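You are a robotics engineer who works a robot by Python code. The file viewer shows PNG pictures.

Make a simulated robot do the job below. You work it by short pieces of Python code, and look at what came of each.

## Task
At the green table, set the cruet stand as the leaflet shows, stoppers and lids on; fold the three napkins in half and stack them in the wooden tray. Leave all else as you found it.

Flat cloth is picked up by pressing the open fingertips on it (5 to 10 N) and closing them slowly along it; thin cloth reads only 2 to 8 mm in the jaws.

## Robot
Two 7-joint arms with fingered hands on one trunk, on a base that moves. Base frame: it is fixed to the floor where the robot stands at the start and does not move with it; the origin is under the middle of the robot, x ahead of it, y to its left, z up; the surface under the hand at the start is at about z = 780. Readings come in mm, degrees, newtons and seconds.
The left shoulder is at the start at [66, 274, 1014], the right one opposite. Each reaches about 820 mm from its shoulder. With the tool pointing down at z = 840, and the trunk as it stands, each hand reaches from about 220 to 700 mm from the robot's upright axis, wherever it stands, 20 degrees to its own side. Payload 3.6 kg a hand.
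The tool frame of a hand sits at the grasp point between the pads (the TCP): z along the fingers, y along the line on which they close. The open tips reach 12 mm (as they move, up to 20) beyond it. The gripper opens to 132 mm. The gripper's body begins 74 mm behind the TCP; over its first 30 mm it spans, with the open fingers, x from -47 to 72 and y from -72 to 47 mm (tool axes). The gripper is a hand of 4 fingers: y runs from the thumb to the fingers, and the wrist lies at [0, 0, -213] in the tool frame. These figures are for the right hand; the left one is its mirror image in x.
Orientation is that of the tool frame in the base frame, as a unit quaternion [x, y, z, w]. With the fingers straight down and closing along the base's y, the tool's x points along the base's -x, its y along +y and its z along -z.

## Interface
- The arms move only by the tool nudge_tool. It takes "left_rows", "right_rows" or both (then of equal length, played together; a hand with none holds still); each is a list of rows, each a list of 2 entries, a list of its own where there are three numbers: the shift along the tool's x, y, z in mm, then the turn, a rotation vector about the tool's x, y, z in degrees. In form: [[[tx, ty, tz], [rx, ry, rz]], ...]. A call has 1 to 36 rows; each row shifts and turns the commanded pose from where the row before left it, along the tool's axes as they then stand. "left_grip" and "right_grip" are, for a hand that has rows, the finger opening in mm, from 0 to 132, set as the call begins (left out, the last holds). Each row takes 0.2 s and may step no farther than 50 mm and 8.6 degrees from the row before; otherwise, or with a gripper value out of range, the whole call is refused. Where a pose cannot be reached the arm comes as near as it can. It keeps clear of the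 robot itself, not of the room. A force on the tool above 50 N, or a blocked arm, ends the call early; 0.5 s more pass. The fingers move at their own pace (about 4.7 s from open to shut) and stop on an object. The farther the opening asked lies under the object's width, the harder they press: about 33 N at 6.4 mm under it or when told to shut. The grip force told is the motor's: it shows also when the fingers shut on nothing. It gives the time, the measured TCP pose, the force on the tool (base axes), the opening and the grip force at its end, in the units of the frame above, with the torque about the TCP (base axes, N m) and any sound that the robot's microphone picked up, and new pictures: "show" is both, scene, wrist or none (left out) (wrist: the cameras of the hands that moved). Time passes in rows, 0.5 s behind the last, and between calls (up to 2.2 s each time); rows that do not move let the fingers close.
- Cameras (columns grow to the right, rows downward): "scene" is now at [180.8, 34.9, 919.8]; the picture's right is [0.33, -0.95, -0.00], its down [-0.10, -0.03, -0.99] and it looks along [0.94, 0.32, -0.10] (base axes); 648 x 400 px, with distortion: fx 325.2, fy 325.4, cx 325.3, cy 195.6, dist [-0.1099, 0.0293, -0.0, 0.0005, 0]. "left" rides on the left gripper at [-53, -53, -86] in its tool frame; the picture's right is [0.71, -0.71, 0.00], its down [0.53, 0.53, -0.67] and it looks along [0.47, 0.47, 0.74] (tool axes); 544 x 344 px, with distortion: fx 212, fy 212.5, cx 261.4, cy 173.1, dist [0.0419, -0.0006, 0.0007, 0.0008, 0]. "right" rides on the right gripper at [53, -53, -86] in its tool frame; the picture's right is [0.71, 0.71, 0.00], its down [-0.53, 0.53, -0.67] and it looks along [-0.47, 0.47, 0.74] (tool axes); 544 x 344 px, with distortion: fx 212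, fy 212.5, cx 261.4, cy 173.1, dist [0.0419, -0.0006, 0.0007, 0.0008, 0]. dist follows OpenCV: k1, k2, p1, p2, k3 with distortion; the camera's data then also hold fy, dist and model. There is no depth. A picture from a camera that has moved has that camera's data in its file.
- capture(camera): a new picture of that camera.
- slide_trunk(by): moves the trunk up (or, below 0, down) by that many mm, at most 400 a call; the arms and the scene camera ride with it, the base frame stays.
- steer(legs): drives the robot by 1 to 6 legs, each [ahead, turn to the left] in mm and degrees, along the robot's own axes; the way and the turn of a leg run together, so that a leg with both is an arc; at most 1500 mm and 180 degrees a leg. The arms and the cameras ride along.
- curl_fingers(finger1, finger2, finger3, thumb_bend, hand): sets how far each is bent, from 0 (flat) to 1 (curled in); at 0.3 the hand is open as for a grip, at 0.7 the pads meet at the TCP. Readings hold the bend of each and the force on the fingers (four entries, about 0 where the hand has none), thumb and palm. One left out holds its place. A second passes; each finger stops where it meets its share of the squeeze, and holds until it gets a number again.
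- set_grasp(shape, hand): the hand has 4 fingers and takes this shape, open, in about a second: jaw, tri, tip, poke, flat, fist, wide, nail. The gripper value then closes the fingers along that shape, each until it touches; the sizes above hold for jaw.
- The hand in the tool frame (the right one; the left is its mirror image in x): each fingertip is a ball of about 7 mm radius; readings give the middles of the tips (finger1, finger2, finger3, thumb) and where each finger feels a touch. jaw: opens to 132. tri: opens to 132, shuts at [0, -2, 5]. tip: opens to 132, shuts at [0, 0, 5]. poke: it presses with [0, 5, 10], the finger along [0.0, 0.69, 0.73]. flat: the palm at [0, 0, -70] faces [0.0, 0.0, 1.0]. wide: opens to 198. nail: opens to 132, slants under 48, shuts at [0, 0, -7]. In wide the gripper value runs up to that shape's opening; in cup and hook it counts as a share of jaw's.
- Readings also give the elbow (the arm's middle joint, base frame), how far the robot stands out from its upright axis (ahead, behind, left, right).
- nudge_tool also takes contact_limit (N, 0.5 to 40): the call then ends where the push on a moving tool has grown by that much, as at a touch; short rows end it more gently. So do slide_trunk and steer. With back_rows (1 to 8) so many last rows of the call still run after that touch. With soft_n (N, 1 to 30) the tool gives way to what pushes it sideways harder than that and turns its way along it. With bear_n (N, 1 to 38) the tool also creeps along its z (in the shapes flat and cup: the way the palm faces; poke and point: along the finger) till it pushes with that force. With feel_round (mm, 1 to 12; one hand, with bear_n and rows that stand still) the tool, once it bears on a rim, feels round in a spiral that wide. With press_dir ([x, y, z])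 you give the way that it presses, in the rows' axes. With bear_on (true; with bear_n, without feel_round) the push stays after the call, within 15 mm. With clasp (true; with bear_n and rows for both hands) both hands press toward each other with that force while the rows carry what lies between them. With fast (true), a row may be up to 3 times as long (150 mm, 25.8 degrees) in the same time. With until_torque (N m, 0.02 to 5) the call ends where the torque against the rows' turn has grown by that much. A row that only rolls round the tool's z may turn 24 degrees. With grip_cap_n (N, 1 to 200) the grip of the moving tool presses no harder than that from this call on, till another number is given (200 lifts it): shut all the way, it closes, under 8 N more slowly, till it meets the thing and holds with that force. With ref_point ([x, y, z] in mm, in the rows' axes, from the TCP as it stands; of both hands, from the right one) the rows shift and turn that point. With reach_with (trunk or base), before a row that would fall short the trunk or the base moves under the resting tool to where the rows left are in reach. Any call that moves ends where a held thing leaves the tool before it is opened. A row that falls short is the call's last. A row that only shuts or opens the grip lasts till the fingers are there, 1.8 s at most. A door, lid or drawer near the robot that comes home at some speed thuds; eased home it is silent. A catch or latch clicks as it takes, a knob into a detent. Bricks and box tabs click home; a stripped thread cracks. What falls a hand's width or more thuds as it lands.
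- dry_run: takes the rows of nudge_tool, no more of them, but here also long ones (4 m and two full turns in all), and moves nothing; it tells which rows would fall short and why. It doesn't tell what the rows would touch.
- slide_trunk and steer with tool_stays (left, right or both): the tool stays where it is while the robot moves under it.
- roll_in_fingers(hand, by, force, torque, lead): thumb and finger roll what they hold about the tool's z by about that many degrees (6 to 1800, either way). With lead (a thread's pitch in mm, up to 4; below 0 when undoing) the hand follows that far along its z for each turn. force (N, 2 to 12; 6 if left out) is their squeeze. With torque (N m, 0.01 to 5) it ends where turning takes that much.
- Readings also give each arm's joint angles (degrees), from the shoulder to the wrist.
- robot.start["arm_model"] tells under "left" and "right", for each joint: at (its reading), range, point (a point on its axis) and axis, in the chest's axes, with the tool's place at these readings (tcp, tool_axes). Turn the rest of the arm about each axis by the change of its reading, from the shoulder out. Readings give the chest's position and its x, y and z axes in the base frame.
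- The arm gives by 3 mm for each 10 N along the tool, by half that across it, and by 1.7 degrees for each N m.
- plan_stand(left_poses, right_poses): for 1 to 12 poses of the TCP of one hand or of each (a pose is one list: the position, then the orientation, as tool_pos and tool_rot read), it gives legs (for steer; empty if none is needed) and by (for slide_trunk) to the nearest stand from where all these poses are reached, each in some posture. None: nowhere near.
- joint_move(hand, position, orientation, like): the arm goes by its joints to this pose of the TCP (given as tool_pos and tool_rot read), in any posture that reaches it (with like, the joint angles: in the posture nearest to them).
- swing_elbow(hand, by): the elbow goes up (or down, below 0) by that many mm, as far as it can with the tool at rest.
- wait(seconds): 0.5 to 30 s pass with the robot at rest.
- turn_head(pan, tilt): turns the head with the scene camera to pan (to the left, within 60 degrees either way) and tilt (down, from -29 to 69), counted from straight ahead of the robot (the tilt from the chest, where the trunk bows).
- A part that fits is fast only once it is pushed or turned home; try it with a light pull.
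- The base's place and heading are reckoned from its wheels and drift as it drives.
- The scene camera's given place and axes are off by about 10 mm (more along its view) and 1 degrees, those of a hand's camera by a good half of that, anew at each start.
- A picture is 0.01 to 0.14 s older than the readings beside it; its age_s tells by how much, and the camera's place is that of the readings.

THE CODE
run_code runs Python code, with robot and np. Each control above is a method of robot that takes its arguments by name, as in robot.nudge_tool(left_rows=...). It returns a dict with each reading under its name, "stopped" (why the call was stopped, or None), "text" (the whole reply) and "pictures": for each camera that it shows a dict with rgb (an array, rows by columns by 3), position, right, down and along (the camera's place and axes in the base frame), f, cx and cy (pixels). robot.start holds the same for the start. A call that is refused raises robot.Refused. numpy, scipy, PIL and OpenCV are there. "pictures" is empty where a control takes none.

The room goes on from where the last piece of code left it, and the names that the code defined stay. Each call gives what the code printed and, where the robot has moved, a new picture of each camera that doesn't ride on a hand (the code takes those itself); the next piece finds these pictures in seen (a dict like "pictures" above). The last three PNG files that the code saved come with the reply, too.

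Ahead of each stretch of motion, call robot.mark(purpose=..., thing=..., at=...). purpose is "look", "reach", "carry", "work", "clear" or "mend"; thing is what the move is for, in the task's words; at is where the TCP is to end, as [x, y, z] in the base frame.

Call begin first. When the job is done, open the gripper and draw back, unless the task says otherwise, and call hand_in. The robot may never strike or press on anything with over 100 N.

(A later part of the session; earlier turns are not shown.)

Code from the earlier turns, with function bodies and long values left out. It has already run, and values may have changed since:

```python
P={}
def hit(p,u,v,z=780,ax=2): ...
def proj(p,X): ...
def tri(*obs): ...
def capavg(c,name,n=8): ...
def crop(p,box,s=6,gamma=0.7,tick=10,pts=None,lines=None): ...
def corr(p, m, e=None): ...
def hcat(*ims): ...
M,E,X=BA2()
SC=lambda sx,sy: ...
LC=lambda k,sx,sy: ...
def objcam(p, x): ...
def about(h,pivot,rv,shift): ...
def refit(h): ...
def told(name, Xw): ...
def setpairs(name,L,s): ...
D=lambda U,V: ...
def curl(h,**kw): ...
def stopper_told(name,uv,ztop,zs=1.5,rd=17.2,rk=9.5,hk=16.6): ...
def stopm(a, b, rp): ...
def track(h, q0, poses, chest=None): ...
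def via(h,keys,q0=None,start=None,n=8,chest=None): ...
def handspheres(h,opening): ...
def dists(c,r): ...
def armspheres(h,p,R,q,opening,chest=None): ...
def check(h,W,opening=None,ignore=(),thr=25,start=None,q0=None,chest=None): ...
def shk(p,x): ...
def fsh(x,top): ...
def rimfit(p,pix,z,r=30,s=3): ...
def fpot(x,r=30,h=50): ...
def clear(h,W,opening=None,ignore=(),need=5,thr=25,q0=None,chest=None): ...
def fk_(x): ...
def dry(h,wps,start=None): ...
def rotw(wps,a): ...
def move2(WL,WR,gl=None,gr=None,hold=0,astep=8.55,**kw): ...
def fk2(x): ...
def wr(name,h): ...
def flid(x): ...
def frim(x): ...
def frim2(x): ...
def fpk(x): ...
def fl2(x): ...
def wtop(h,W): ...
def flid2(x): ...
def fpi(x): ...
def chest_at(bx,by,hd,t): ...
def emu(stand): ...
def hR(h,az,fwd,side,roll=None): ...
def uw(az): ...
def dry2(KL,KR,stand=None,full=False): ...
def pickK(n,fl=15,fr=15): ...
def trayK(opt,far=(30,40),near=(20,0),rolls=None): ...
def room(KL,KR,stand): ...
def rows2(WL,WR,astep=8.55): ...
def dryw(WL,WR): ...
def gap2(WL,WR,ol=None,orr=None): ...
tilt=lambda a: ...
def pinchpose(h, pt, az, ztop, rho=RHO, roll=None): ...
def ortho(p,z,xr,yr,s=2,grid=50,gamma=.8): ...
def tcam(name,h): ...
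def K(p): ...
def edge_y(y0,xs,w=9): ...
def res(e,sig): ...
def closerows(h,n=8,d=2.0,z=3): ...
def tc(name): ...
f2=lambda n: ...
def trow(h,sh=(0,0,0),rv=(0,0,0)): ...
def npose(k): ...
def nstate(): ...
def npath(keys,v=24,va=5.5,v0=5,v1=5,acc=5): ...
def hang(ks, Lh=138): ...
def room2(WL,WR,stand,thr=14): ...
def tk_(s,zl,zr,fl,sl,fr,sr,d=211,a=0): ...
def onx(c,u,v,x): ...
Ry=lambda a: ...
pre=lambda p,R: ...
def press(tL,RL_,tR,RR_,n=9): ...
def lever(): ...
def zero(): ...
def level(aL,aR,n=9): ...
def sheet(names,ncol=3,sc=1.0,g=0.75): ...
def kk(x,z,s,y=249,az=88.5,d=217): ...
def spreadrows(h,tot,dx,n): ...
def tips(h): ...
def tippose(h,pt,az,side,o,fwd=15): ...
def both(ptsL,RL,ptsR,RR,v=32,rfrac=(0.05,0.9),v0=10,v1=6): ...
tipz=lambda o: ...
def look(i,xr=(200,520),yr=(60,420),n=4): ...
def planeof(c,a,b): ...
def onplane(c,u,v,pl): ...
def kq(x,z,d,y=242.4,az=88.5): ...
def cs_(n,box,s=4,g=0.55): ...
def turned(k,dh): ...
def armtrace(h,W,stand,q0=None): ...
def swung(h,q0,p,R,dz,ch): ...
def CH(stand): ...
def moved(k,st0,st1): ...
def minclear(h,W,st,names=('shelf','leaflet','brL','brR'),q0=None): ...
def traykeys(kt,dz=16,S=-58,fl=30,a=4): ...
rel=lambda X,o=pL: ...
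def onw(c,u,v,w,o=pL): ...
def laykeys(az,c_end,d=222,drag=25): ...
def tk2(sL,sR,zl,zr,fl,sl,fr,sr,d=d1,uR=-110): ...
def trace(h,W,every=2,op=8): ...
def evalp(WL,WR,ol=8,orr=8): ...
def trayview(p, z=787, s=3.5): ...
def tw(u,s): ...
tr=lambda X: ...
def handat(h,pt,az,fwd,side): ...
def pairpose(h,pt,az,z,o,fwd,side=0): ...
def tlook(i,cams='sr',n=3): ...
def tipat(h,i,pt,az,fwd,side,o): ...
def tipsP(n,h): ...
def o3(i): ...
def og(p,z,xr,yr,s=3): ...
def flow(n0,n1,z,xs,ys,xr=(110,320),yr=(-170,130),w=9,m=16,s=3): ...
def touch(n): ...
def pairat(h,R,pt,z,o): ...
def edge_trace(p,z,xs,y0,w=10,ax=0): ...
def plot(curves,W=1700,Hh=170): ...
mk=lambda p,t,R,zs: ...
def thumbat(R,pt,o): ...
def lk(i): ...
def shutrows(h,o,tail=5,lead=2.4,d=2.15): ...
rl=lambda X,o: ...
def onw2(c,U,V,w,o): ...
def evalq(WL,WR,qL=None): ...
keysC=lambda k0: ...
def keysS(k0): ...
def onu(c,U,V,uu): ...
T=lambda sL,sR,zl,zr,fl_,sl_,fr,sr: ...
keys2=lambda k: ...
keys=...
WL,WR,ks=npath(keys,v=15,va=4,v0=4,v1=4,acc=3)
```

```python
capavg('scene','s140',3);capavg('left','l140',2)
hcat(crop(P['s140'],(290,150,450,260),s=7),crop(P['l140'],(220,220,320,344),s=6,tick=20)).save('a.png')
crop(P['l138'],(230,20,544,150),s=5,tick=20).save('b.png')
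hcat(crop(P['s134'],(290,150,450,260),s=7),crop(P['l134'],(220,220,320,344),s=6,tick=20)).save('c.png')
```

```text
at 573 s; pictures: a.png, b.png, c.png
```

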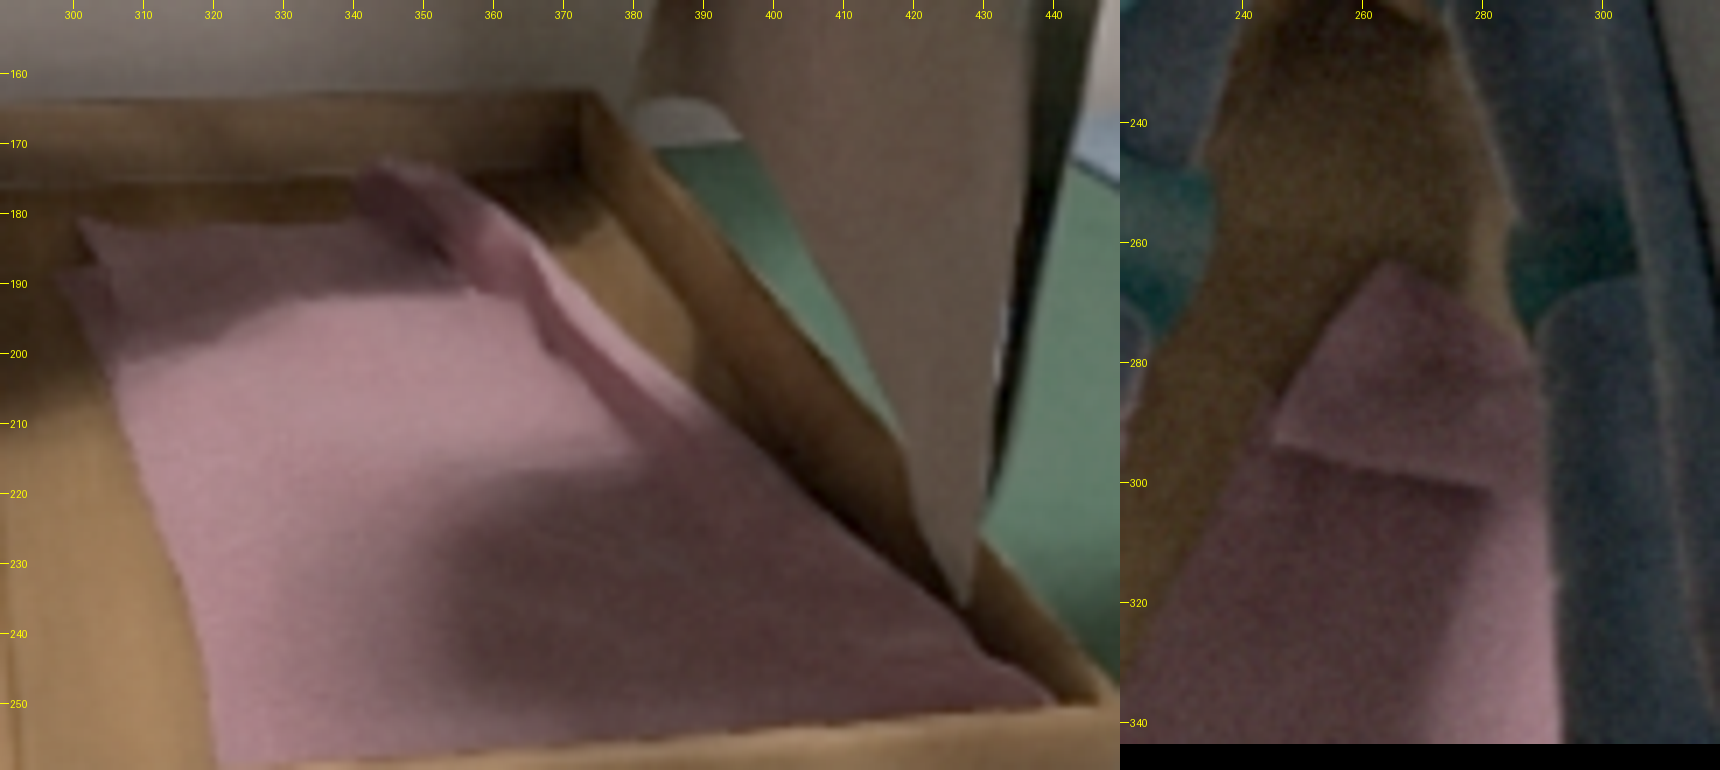

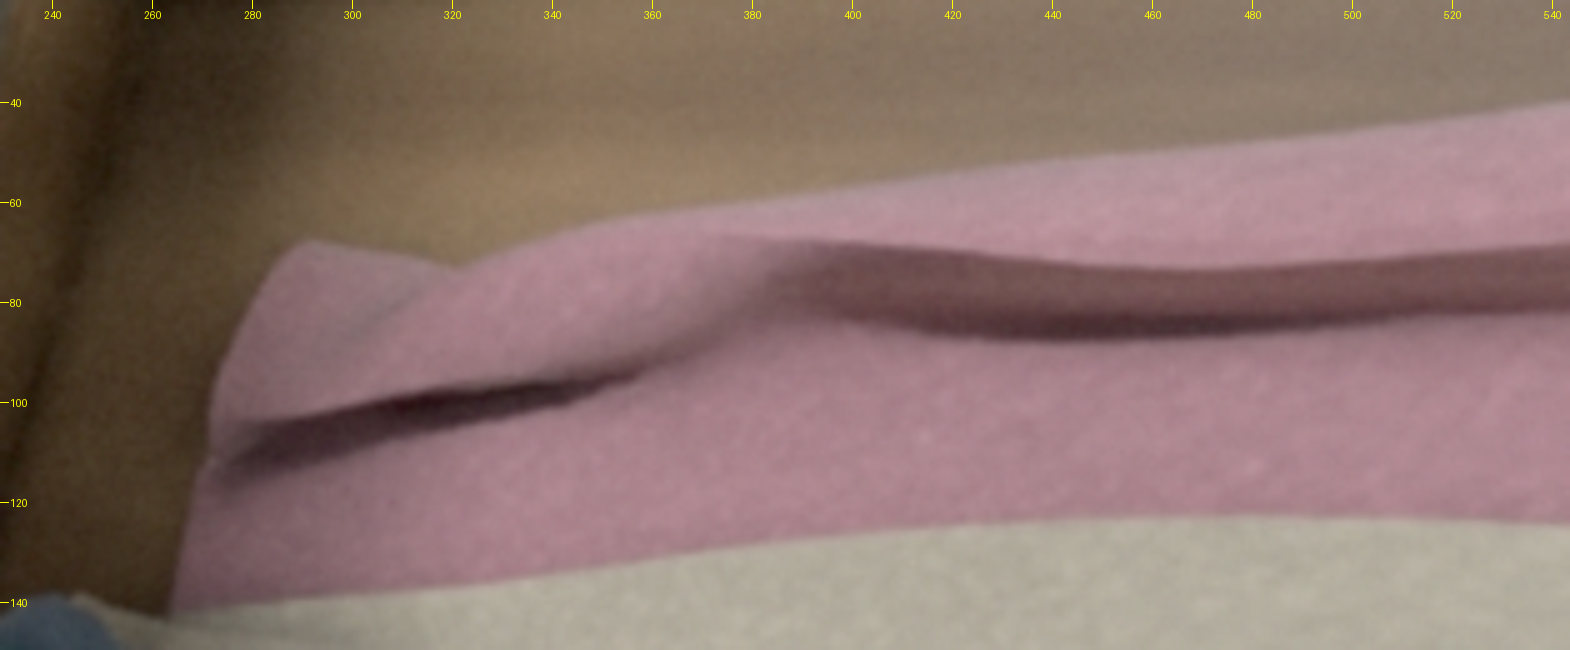

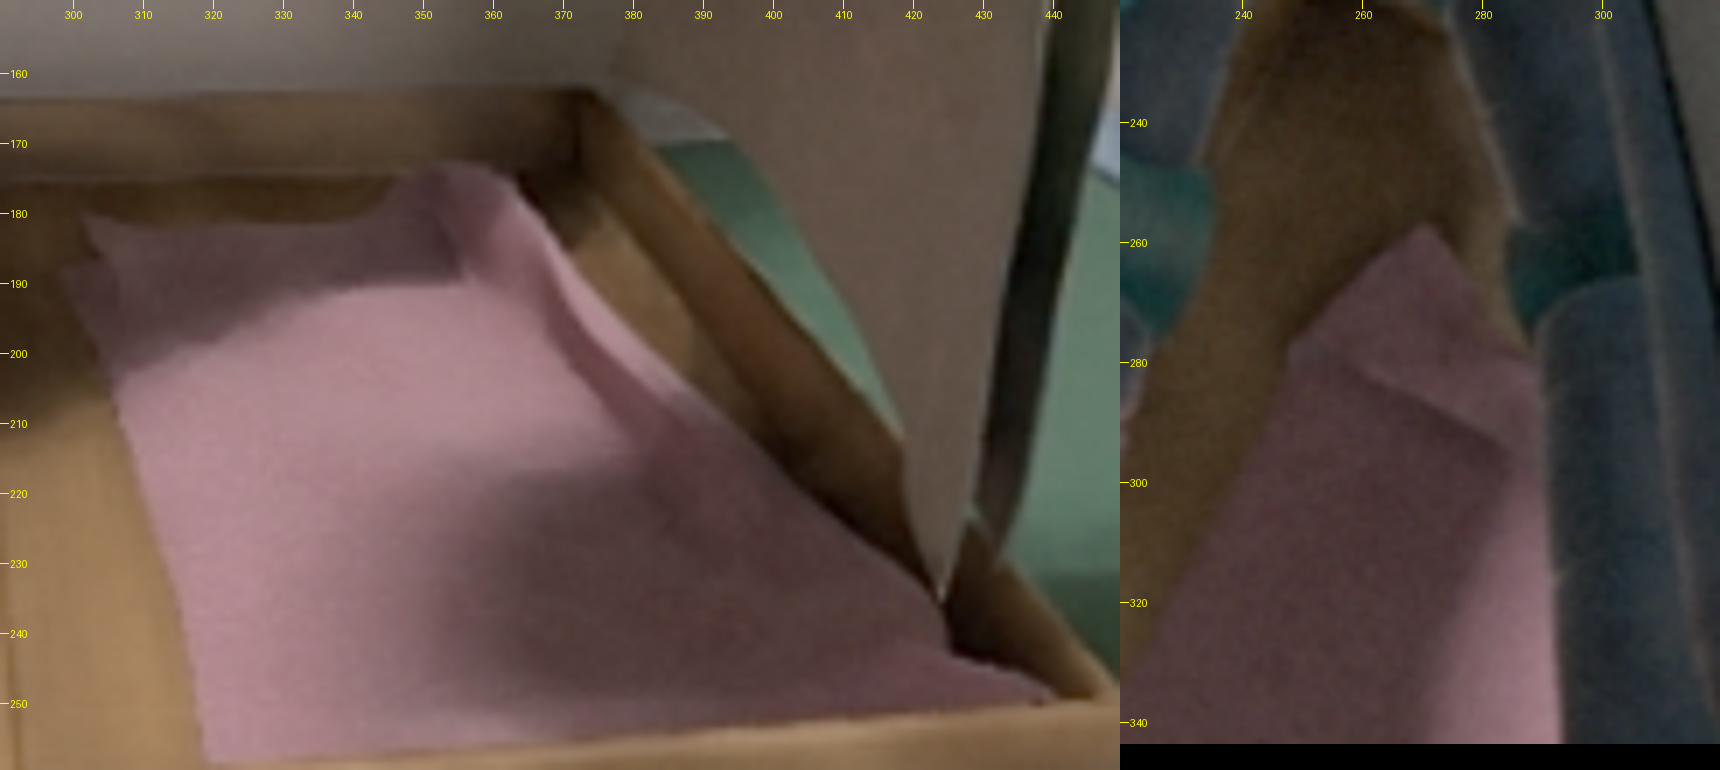

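```python
keys=[nstate(),T(-86,-69,914,928,42,-61,24,-6),T(-68,-54,902,916,42,-58,23,-6),T(-45,-29,884,892,41,-52,22,-6),T(-18,0,856,861,38,-42,21,-6),T(4,24,831,835,34,-31,20,-6),T(22,42,813,817,30,-22,19,-6)]
WL,WR,ks=npath(keys,v=13,va=4,v0=4,v1=3,acc=3)
print(len(WL),evalp(WL,WR,0,0))
WL1,WR1,ks1=npath(keys[:4],v=13,va=4,v0=4,v1=6,acc=3);print(len(WL1),evalp(WL1,WR1,0,0))
```

```text
18 ({'l': ({'tray': (15, 'finger', 17)}, 'err', 0.0, 'j4', 30, 'j6', 10, 40), 'r': ({'tray': (18, 'finger', 17)}, 'err', 0.0, 'j4', 82, 'j6', 85, 90)}, (45, 'fore', 'wrist', 17))
8 ({'l': ({}, 'err', 0.0, 'j4', 39, 'j6', 10, 16), 'r': ({}, 'err', 0.0, 'j4', 97, 'j6', 88, 90)}, (55, 'wrist', 'body', 7))
at 573 s; pictures: none, as the robot has not moved
```

```python
robot.mark(purpose='carry',thing='white napkin',at=[float(x) for x in WL[-1][0]])
r=move2(WL1,WR1,hold=0)
print(nstate().round(1))
tlook(141,'srl',n=1)
```

```text
t 574.9 stopped None
left [632.1, -218.0, 884.7] [0.264, 0.814, -0.3, 0.422] F [1.8, -2.9, -2.2] T [-0.09, -0.01, 0.04] open 0.0 g 14.6 ff [0.0, 0.0, 0.1, 0.0, 0.1, 0.0] q [83.9, 15.0, -83.7, 48.7, -122.4, 16.0, -36.8] elb [364.8, 168.9, 1056.1]
right [444.6, -186.8, 897.8] [-0.296, 0.934, -0.136, 0.145] F [0.4, -0.4, -0.1] T [0.03, 0.04, 0.03] open 0.0 g 20.4 ff [0.1, 0.0, 0.0, 0.0, 0.0, 0.0] q [86.8, 34.4, -74.3, 98.0, 66.0, -89.1, -56.8] elb [232.0, -405.9, 1107.9]
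["left joints allow a turn about the tool's z of: [210.0, -230.0]", "right joints allow a turn about the tool's z of: [250.0, -120.0]"]
[ 540.8 -204.7  -11.1  200.4  885.   892.1   40.9  -52.1   22.2   -6. ]
at 579 s; pictures: scene, h.png, s.png, o.png
```

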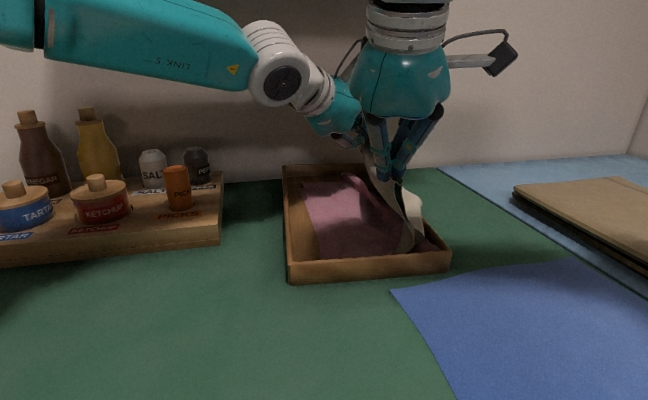

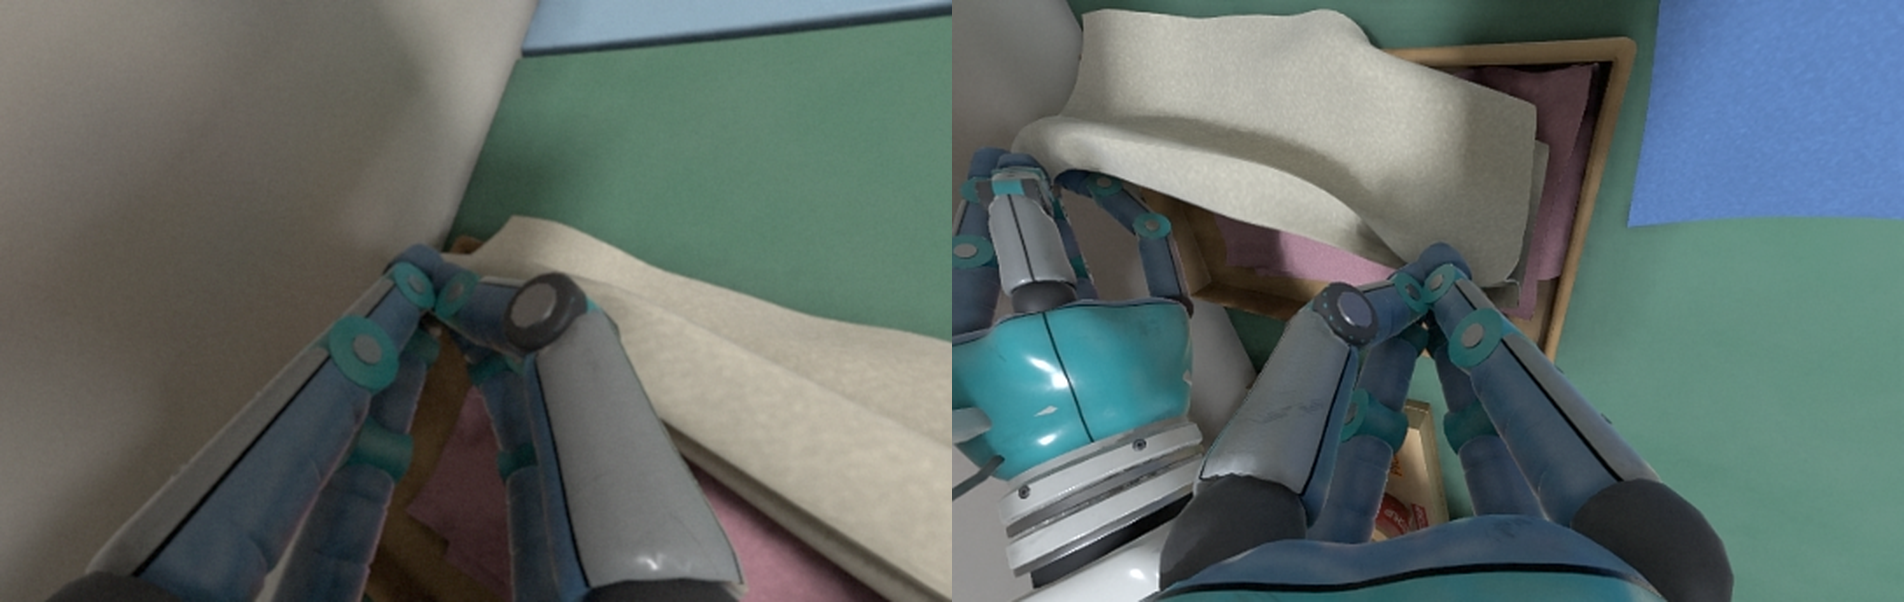

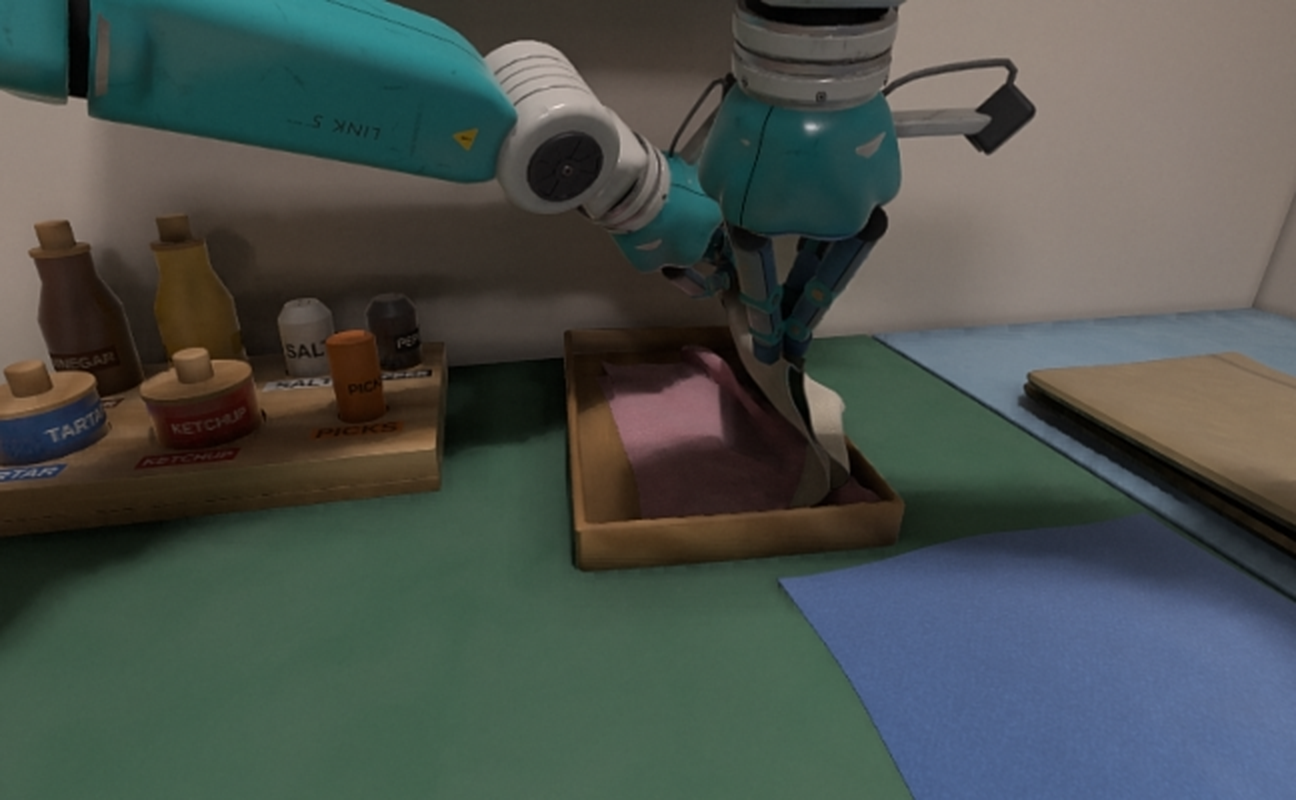

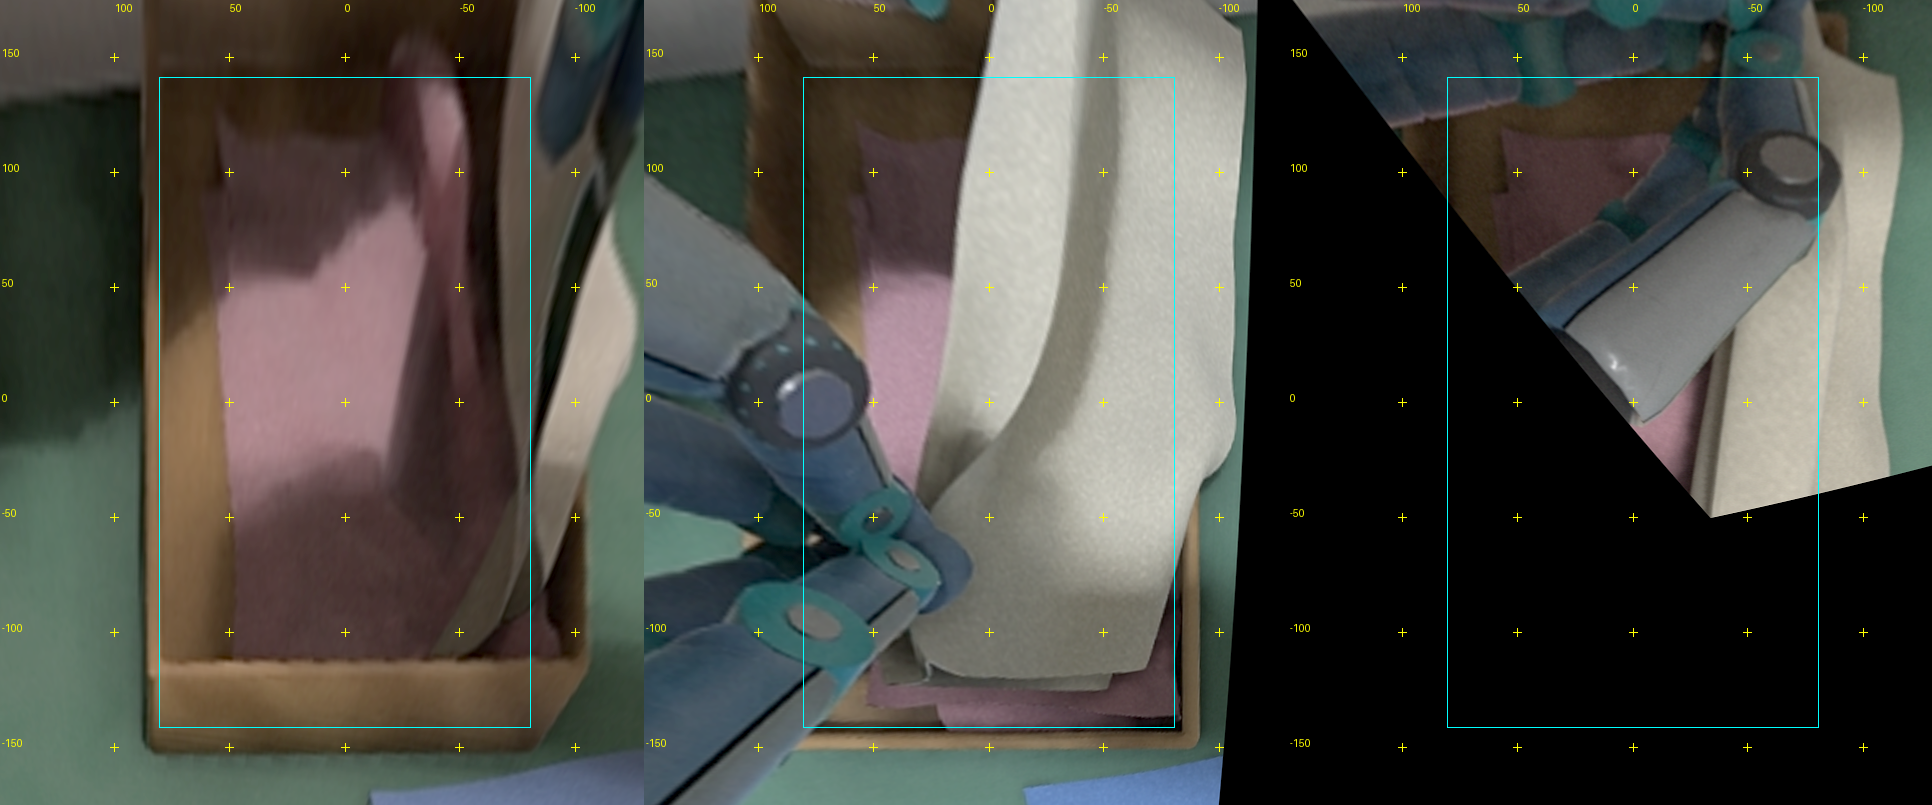

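```python
capavg('scene','s142',3)
hcat(crop(P['s142'],(340,150,450,265),s=8),crop(P['r141'],(200,0,380,190),s=5,tick=20)).save('a.png')
sc=corr(P['s142'],M['scene'],E['s53']);rc=tc('r141')
for nm,uv in (('top corner',(333,60)),('bottom corner',(341,82))):
    for z in (790,795,800):print(nm,z,tr(hit(rc,*uv,z)),proj(sc,hit(rc,*uv,z)).round(1))
```

```text
top corner 790 [-115.7  -68.2  790. ] [[422.6 251.6]]
top corner 795 [-116.1  -68.9  795. ] [[423.9 248.1]]
top corner 800 [-116.6  -69.5  800. ] [[425.3 244.6]]
bottom corner 790 [-124.6  -52.3  790. ] [[412.4 257.2]]
bottom corner 795 [-124.9  -53.4  795. ] [[414.  253.5]]
bottom corner 800 [-125.1  -54.5  800. ] [[415.6 249.7]]
at 582 s; pictures: a.png
```

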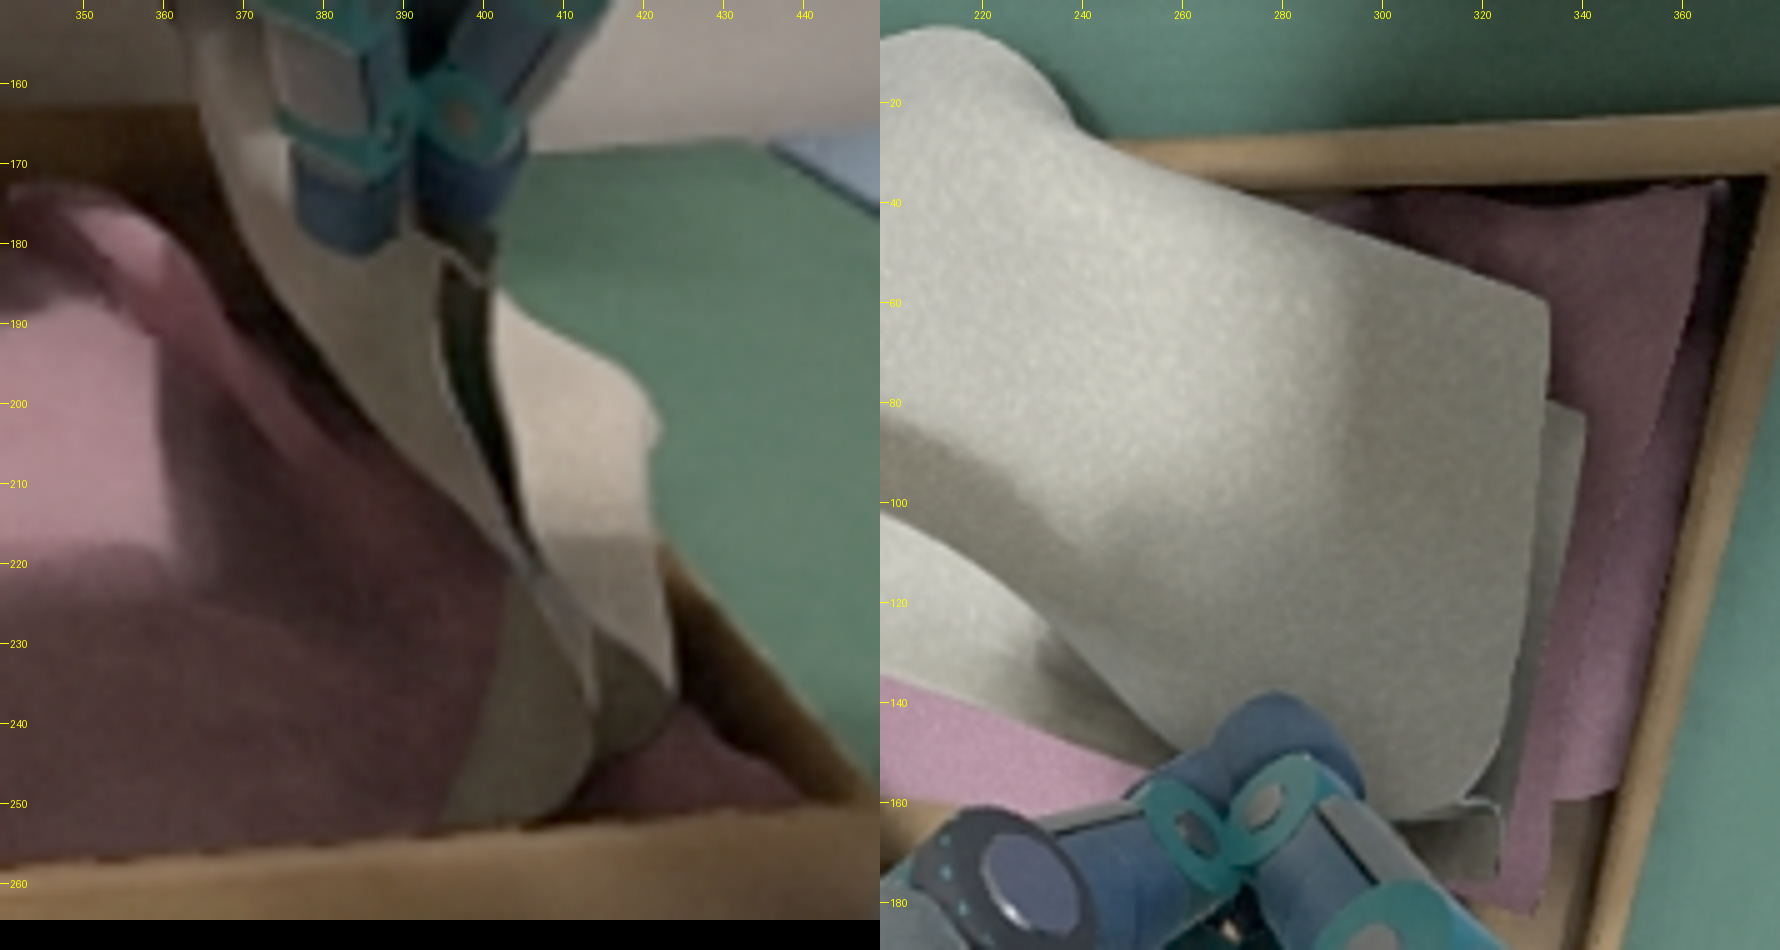

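```python
keys=[nstate(),T(-41,-24,890,914,41,-51,22,-6),T(-27,-2,882,908,40,-47,22,-6),T(-8,21,863,884,38,-40,21,-6)]
WL,WR,ks=npath(keys,v=11,va=4,v0=5,v1=6,acc=3)
e=evalp(WL,WR,0,0);print(len(WL),e)
assert e[1][0]>25 and e[0]['l'][2]<2 and e[0]['r'][2]<2
robot.mark(purpose='carry',thing='white napkin',at=[float(x) for x in WL[-1][0]])
r=move2(WL,WR,hold=0)
print(nstate().round(1))
tlook(143,'srl',n=1)
```

```text
9 ({'l': ({}, 'err', 0.0, 'j4', 48, 'j6', 15, 22), 'r': ({}, 'err', 0.0, 'j4', 89, 'j6', 89, 91)}, (45, 'wrist', 'body', 8))
t 584.5 stopped None
left [633.4, -181.7, 862.8] [0.346, 0.827, -0.233, 0.378] F [0.9, -2.3, -1.7] T [-0.01, 0.01, 0.07] open 0.0 g 14.8 ff [0.1, 0.1, 0.0, 0.1, 0.0, 0.0] q [86.4, 18.5, -89.7, 49.7, -96.4, 21.0, -65.3] elb [370.9, 182.0, 1073.9]
right [450.1, -135.9, 889.6] [-0.26, 0.947, -0.136, 0.131] F [0.1, 0.4, -0.9] T [-0.09, -0.03, 0.0] open 0.0 g 19.8 ff [0.0, 0.0, 0.0, 0.0, 0.0, 0.0] q [89.0, 24.5, -75.4, 89.2, 67.0, -90.7, -51.3] elb [251.1, -352.9, 1105.1]
["left joints allow a turn about the tool's z of: [100.0, -270.0]", "right joints allow a turn about the tool's z of: [240.0, -120.0]"]
[ 543.9 -161.   -15.3  200.3  862.1  883.8   38.1  -39.6   20.9   -6.1]
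at 588 s; pictures: scene, h.png, s.png, o.png
```

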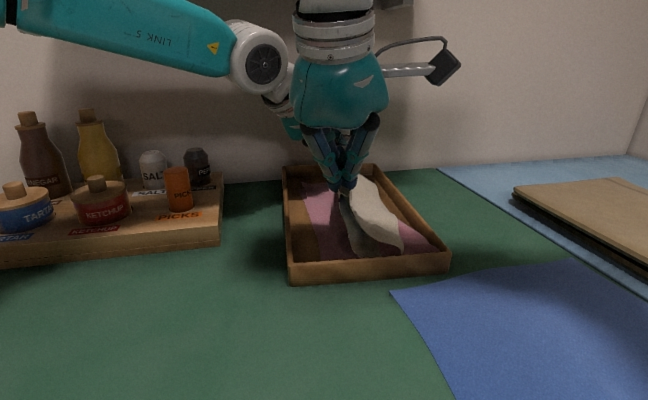

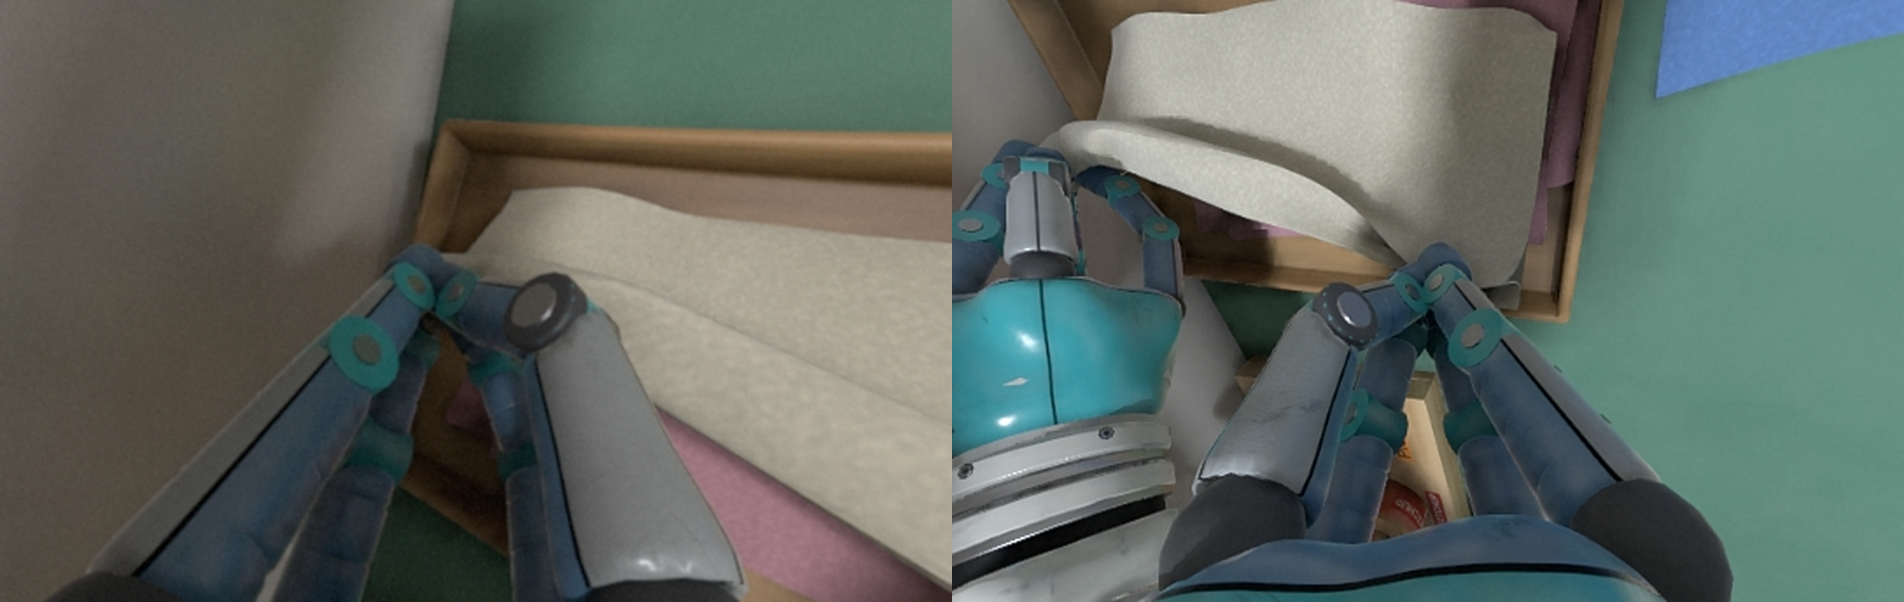

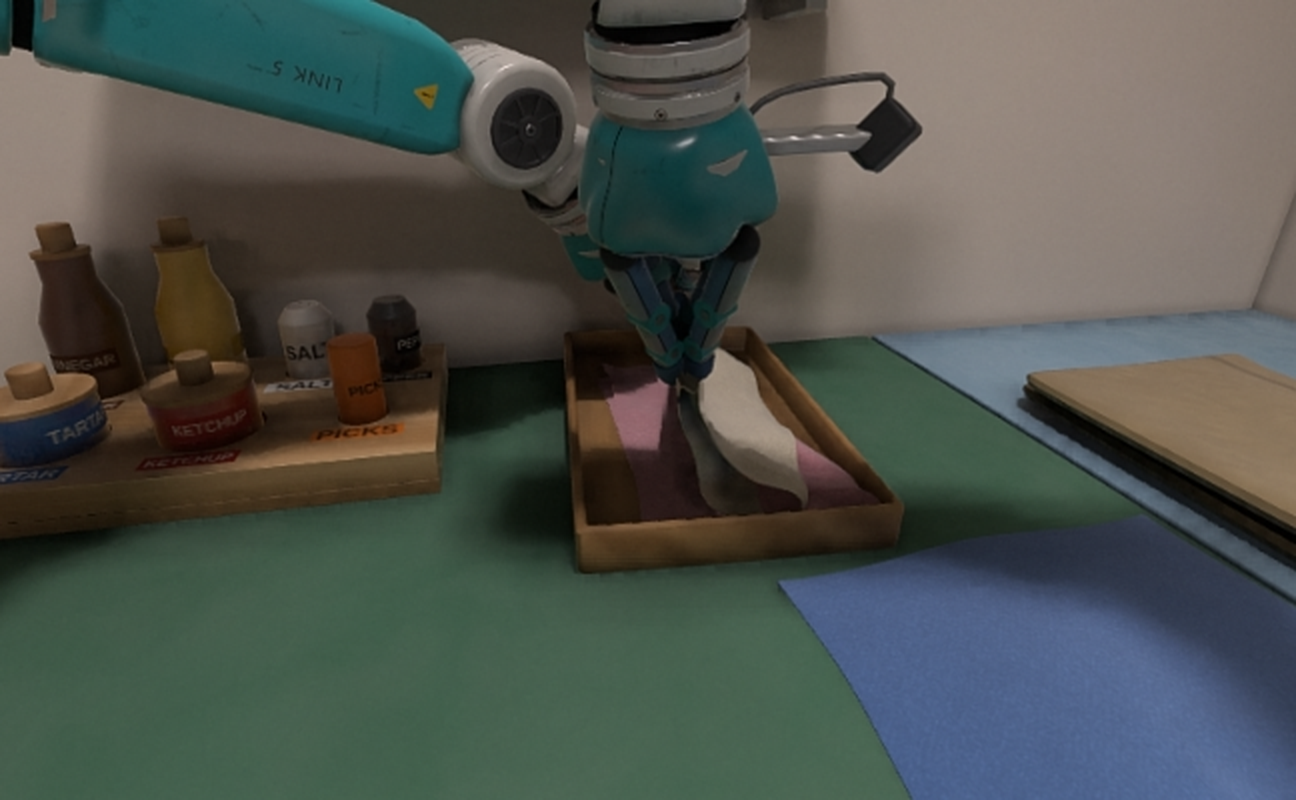

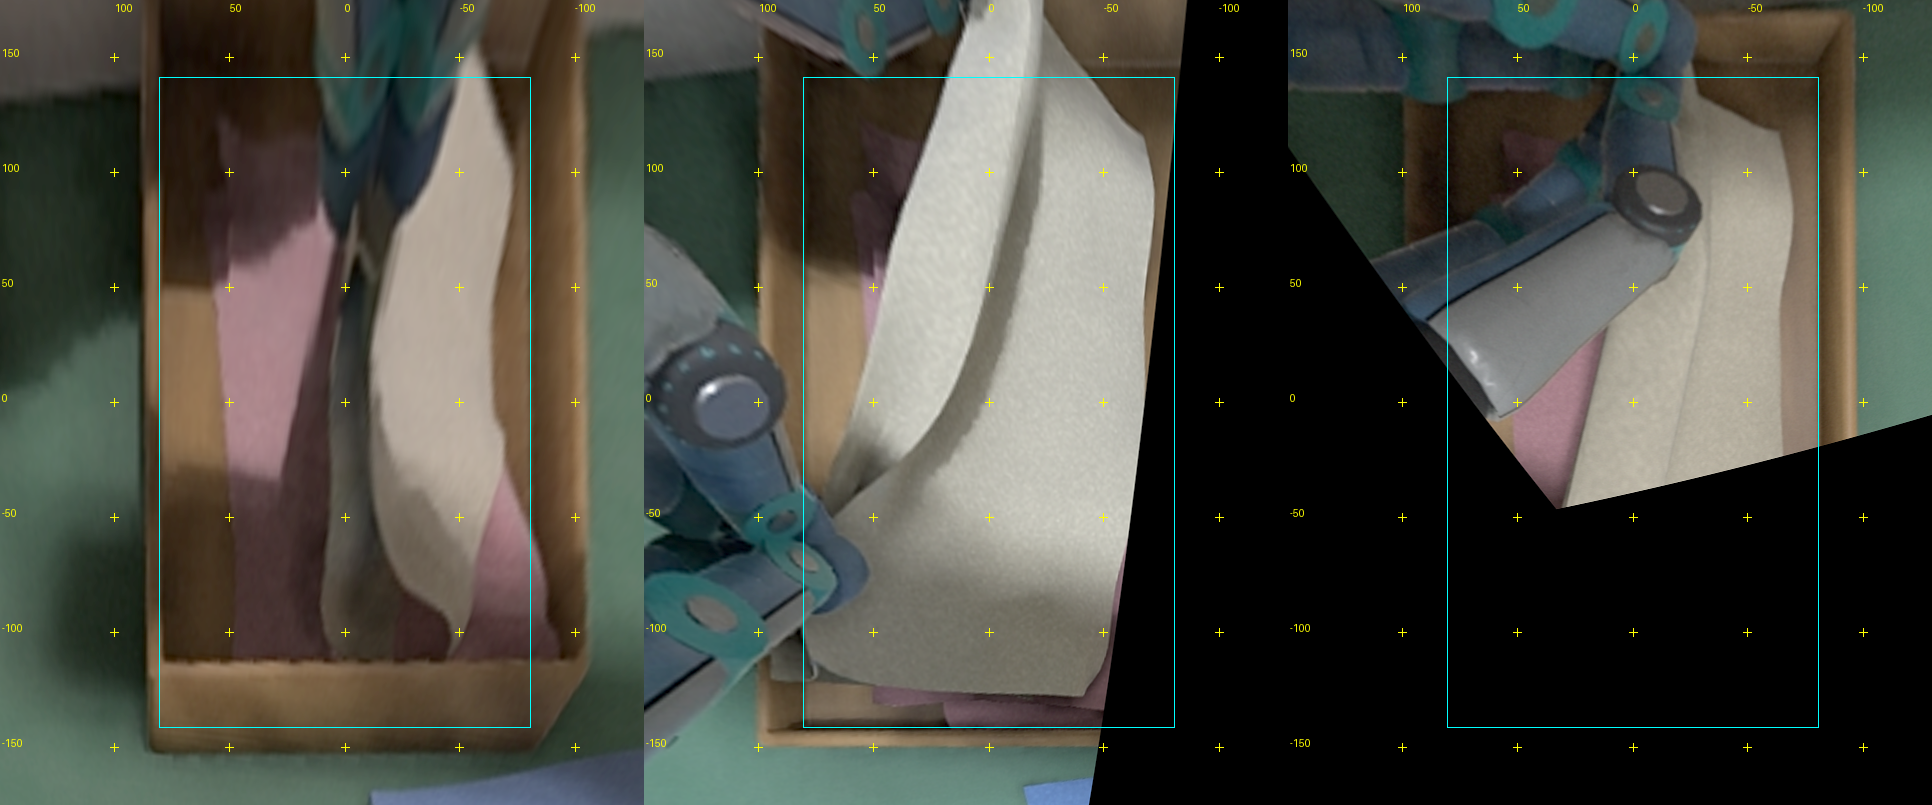

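```python
capavg('scene','s144',3);capavg('left','l144',2);capavg('right','r144',2)
crop(P['s144'],(320,155,440,265),s=9).save('a.png')
crop(P['r144'],(60,0,380,130),s=5,tick=20).save('b.png')
crop(P['l144'],(240,60,544,200),s=5,tick=20).save('c.png')
sc=corr(P['s144'],M['scene'],E['s53']);rc=tc('r144');lc=tc('l144')
X,e=tri((lc,293.5,109.5),(rc,91.5,20));print(tr(X),e,proj(sc,X))
```

```text
[117.9 -63.9 785.5] [array([-0. , -1.1]), array([0.9, 1. ])] [[367.68 181.1 ]]
at 593 s; pictures: a.png, b.png, c.png
```

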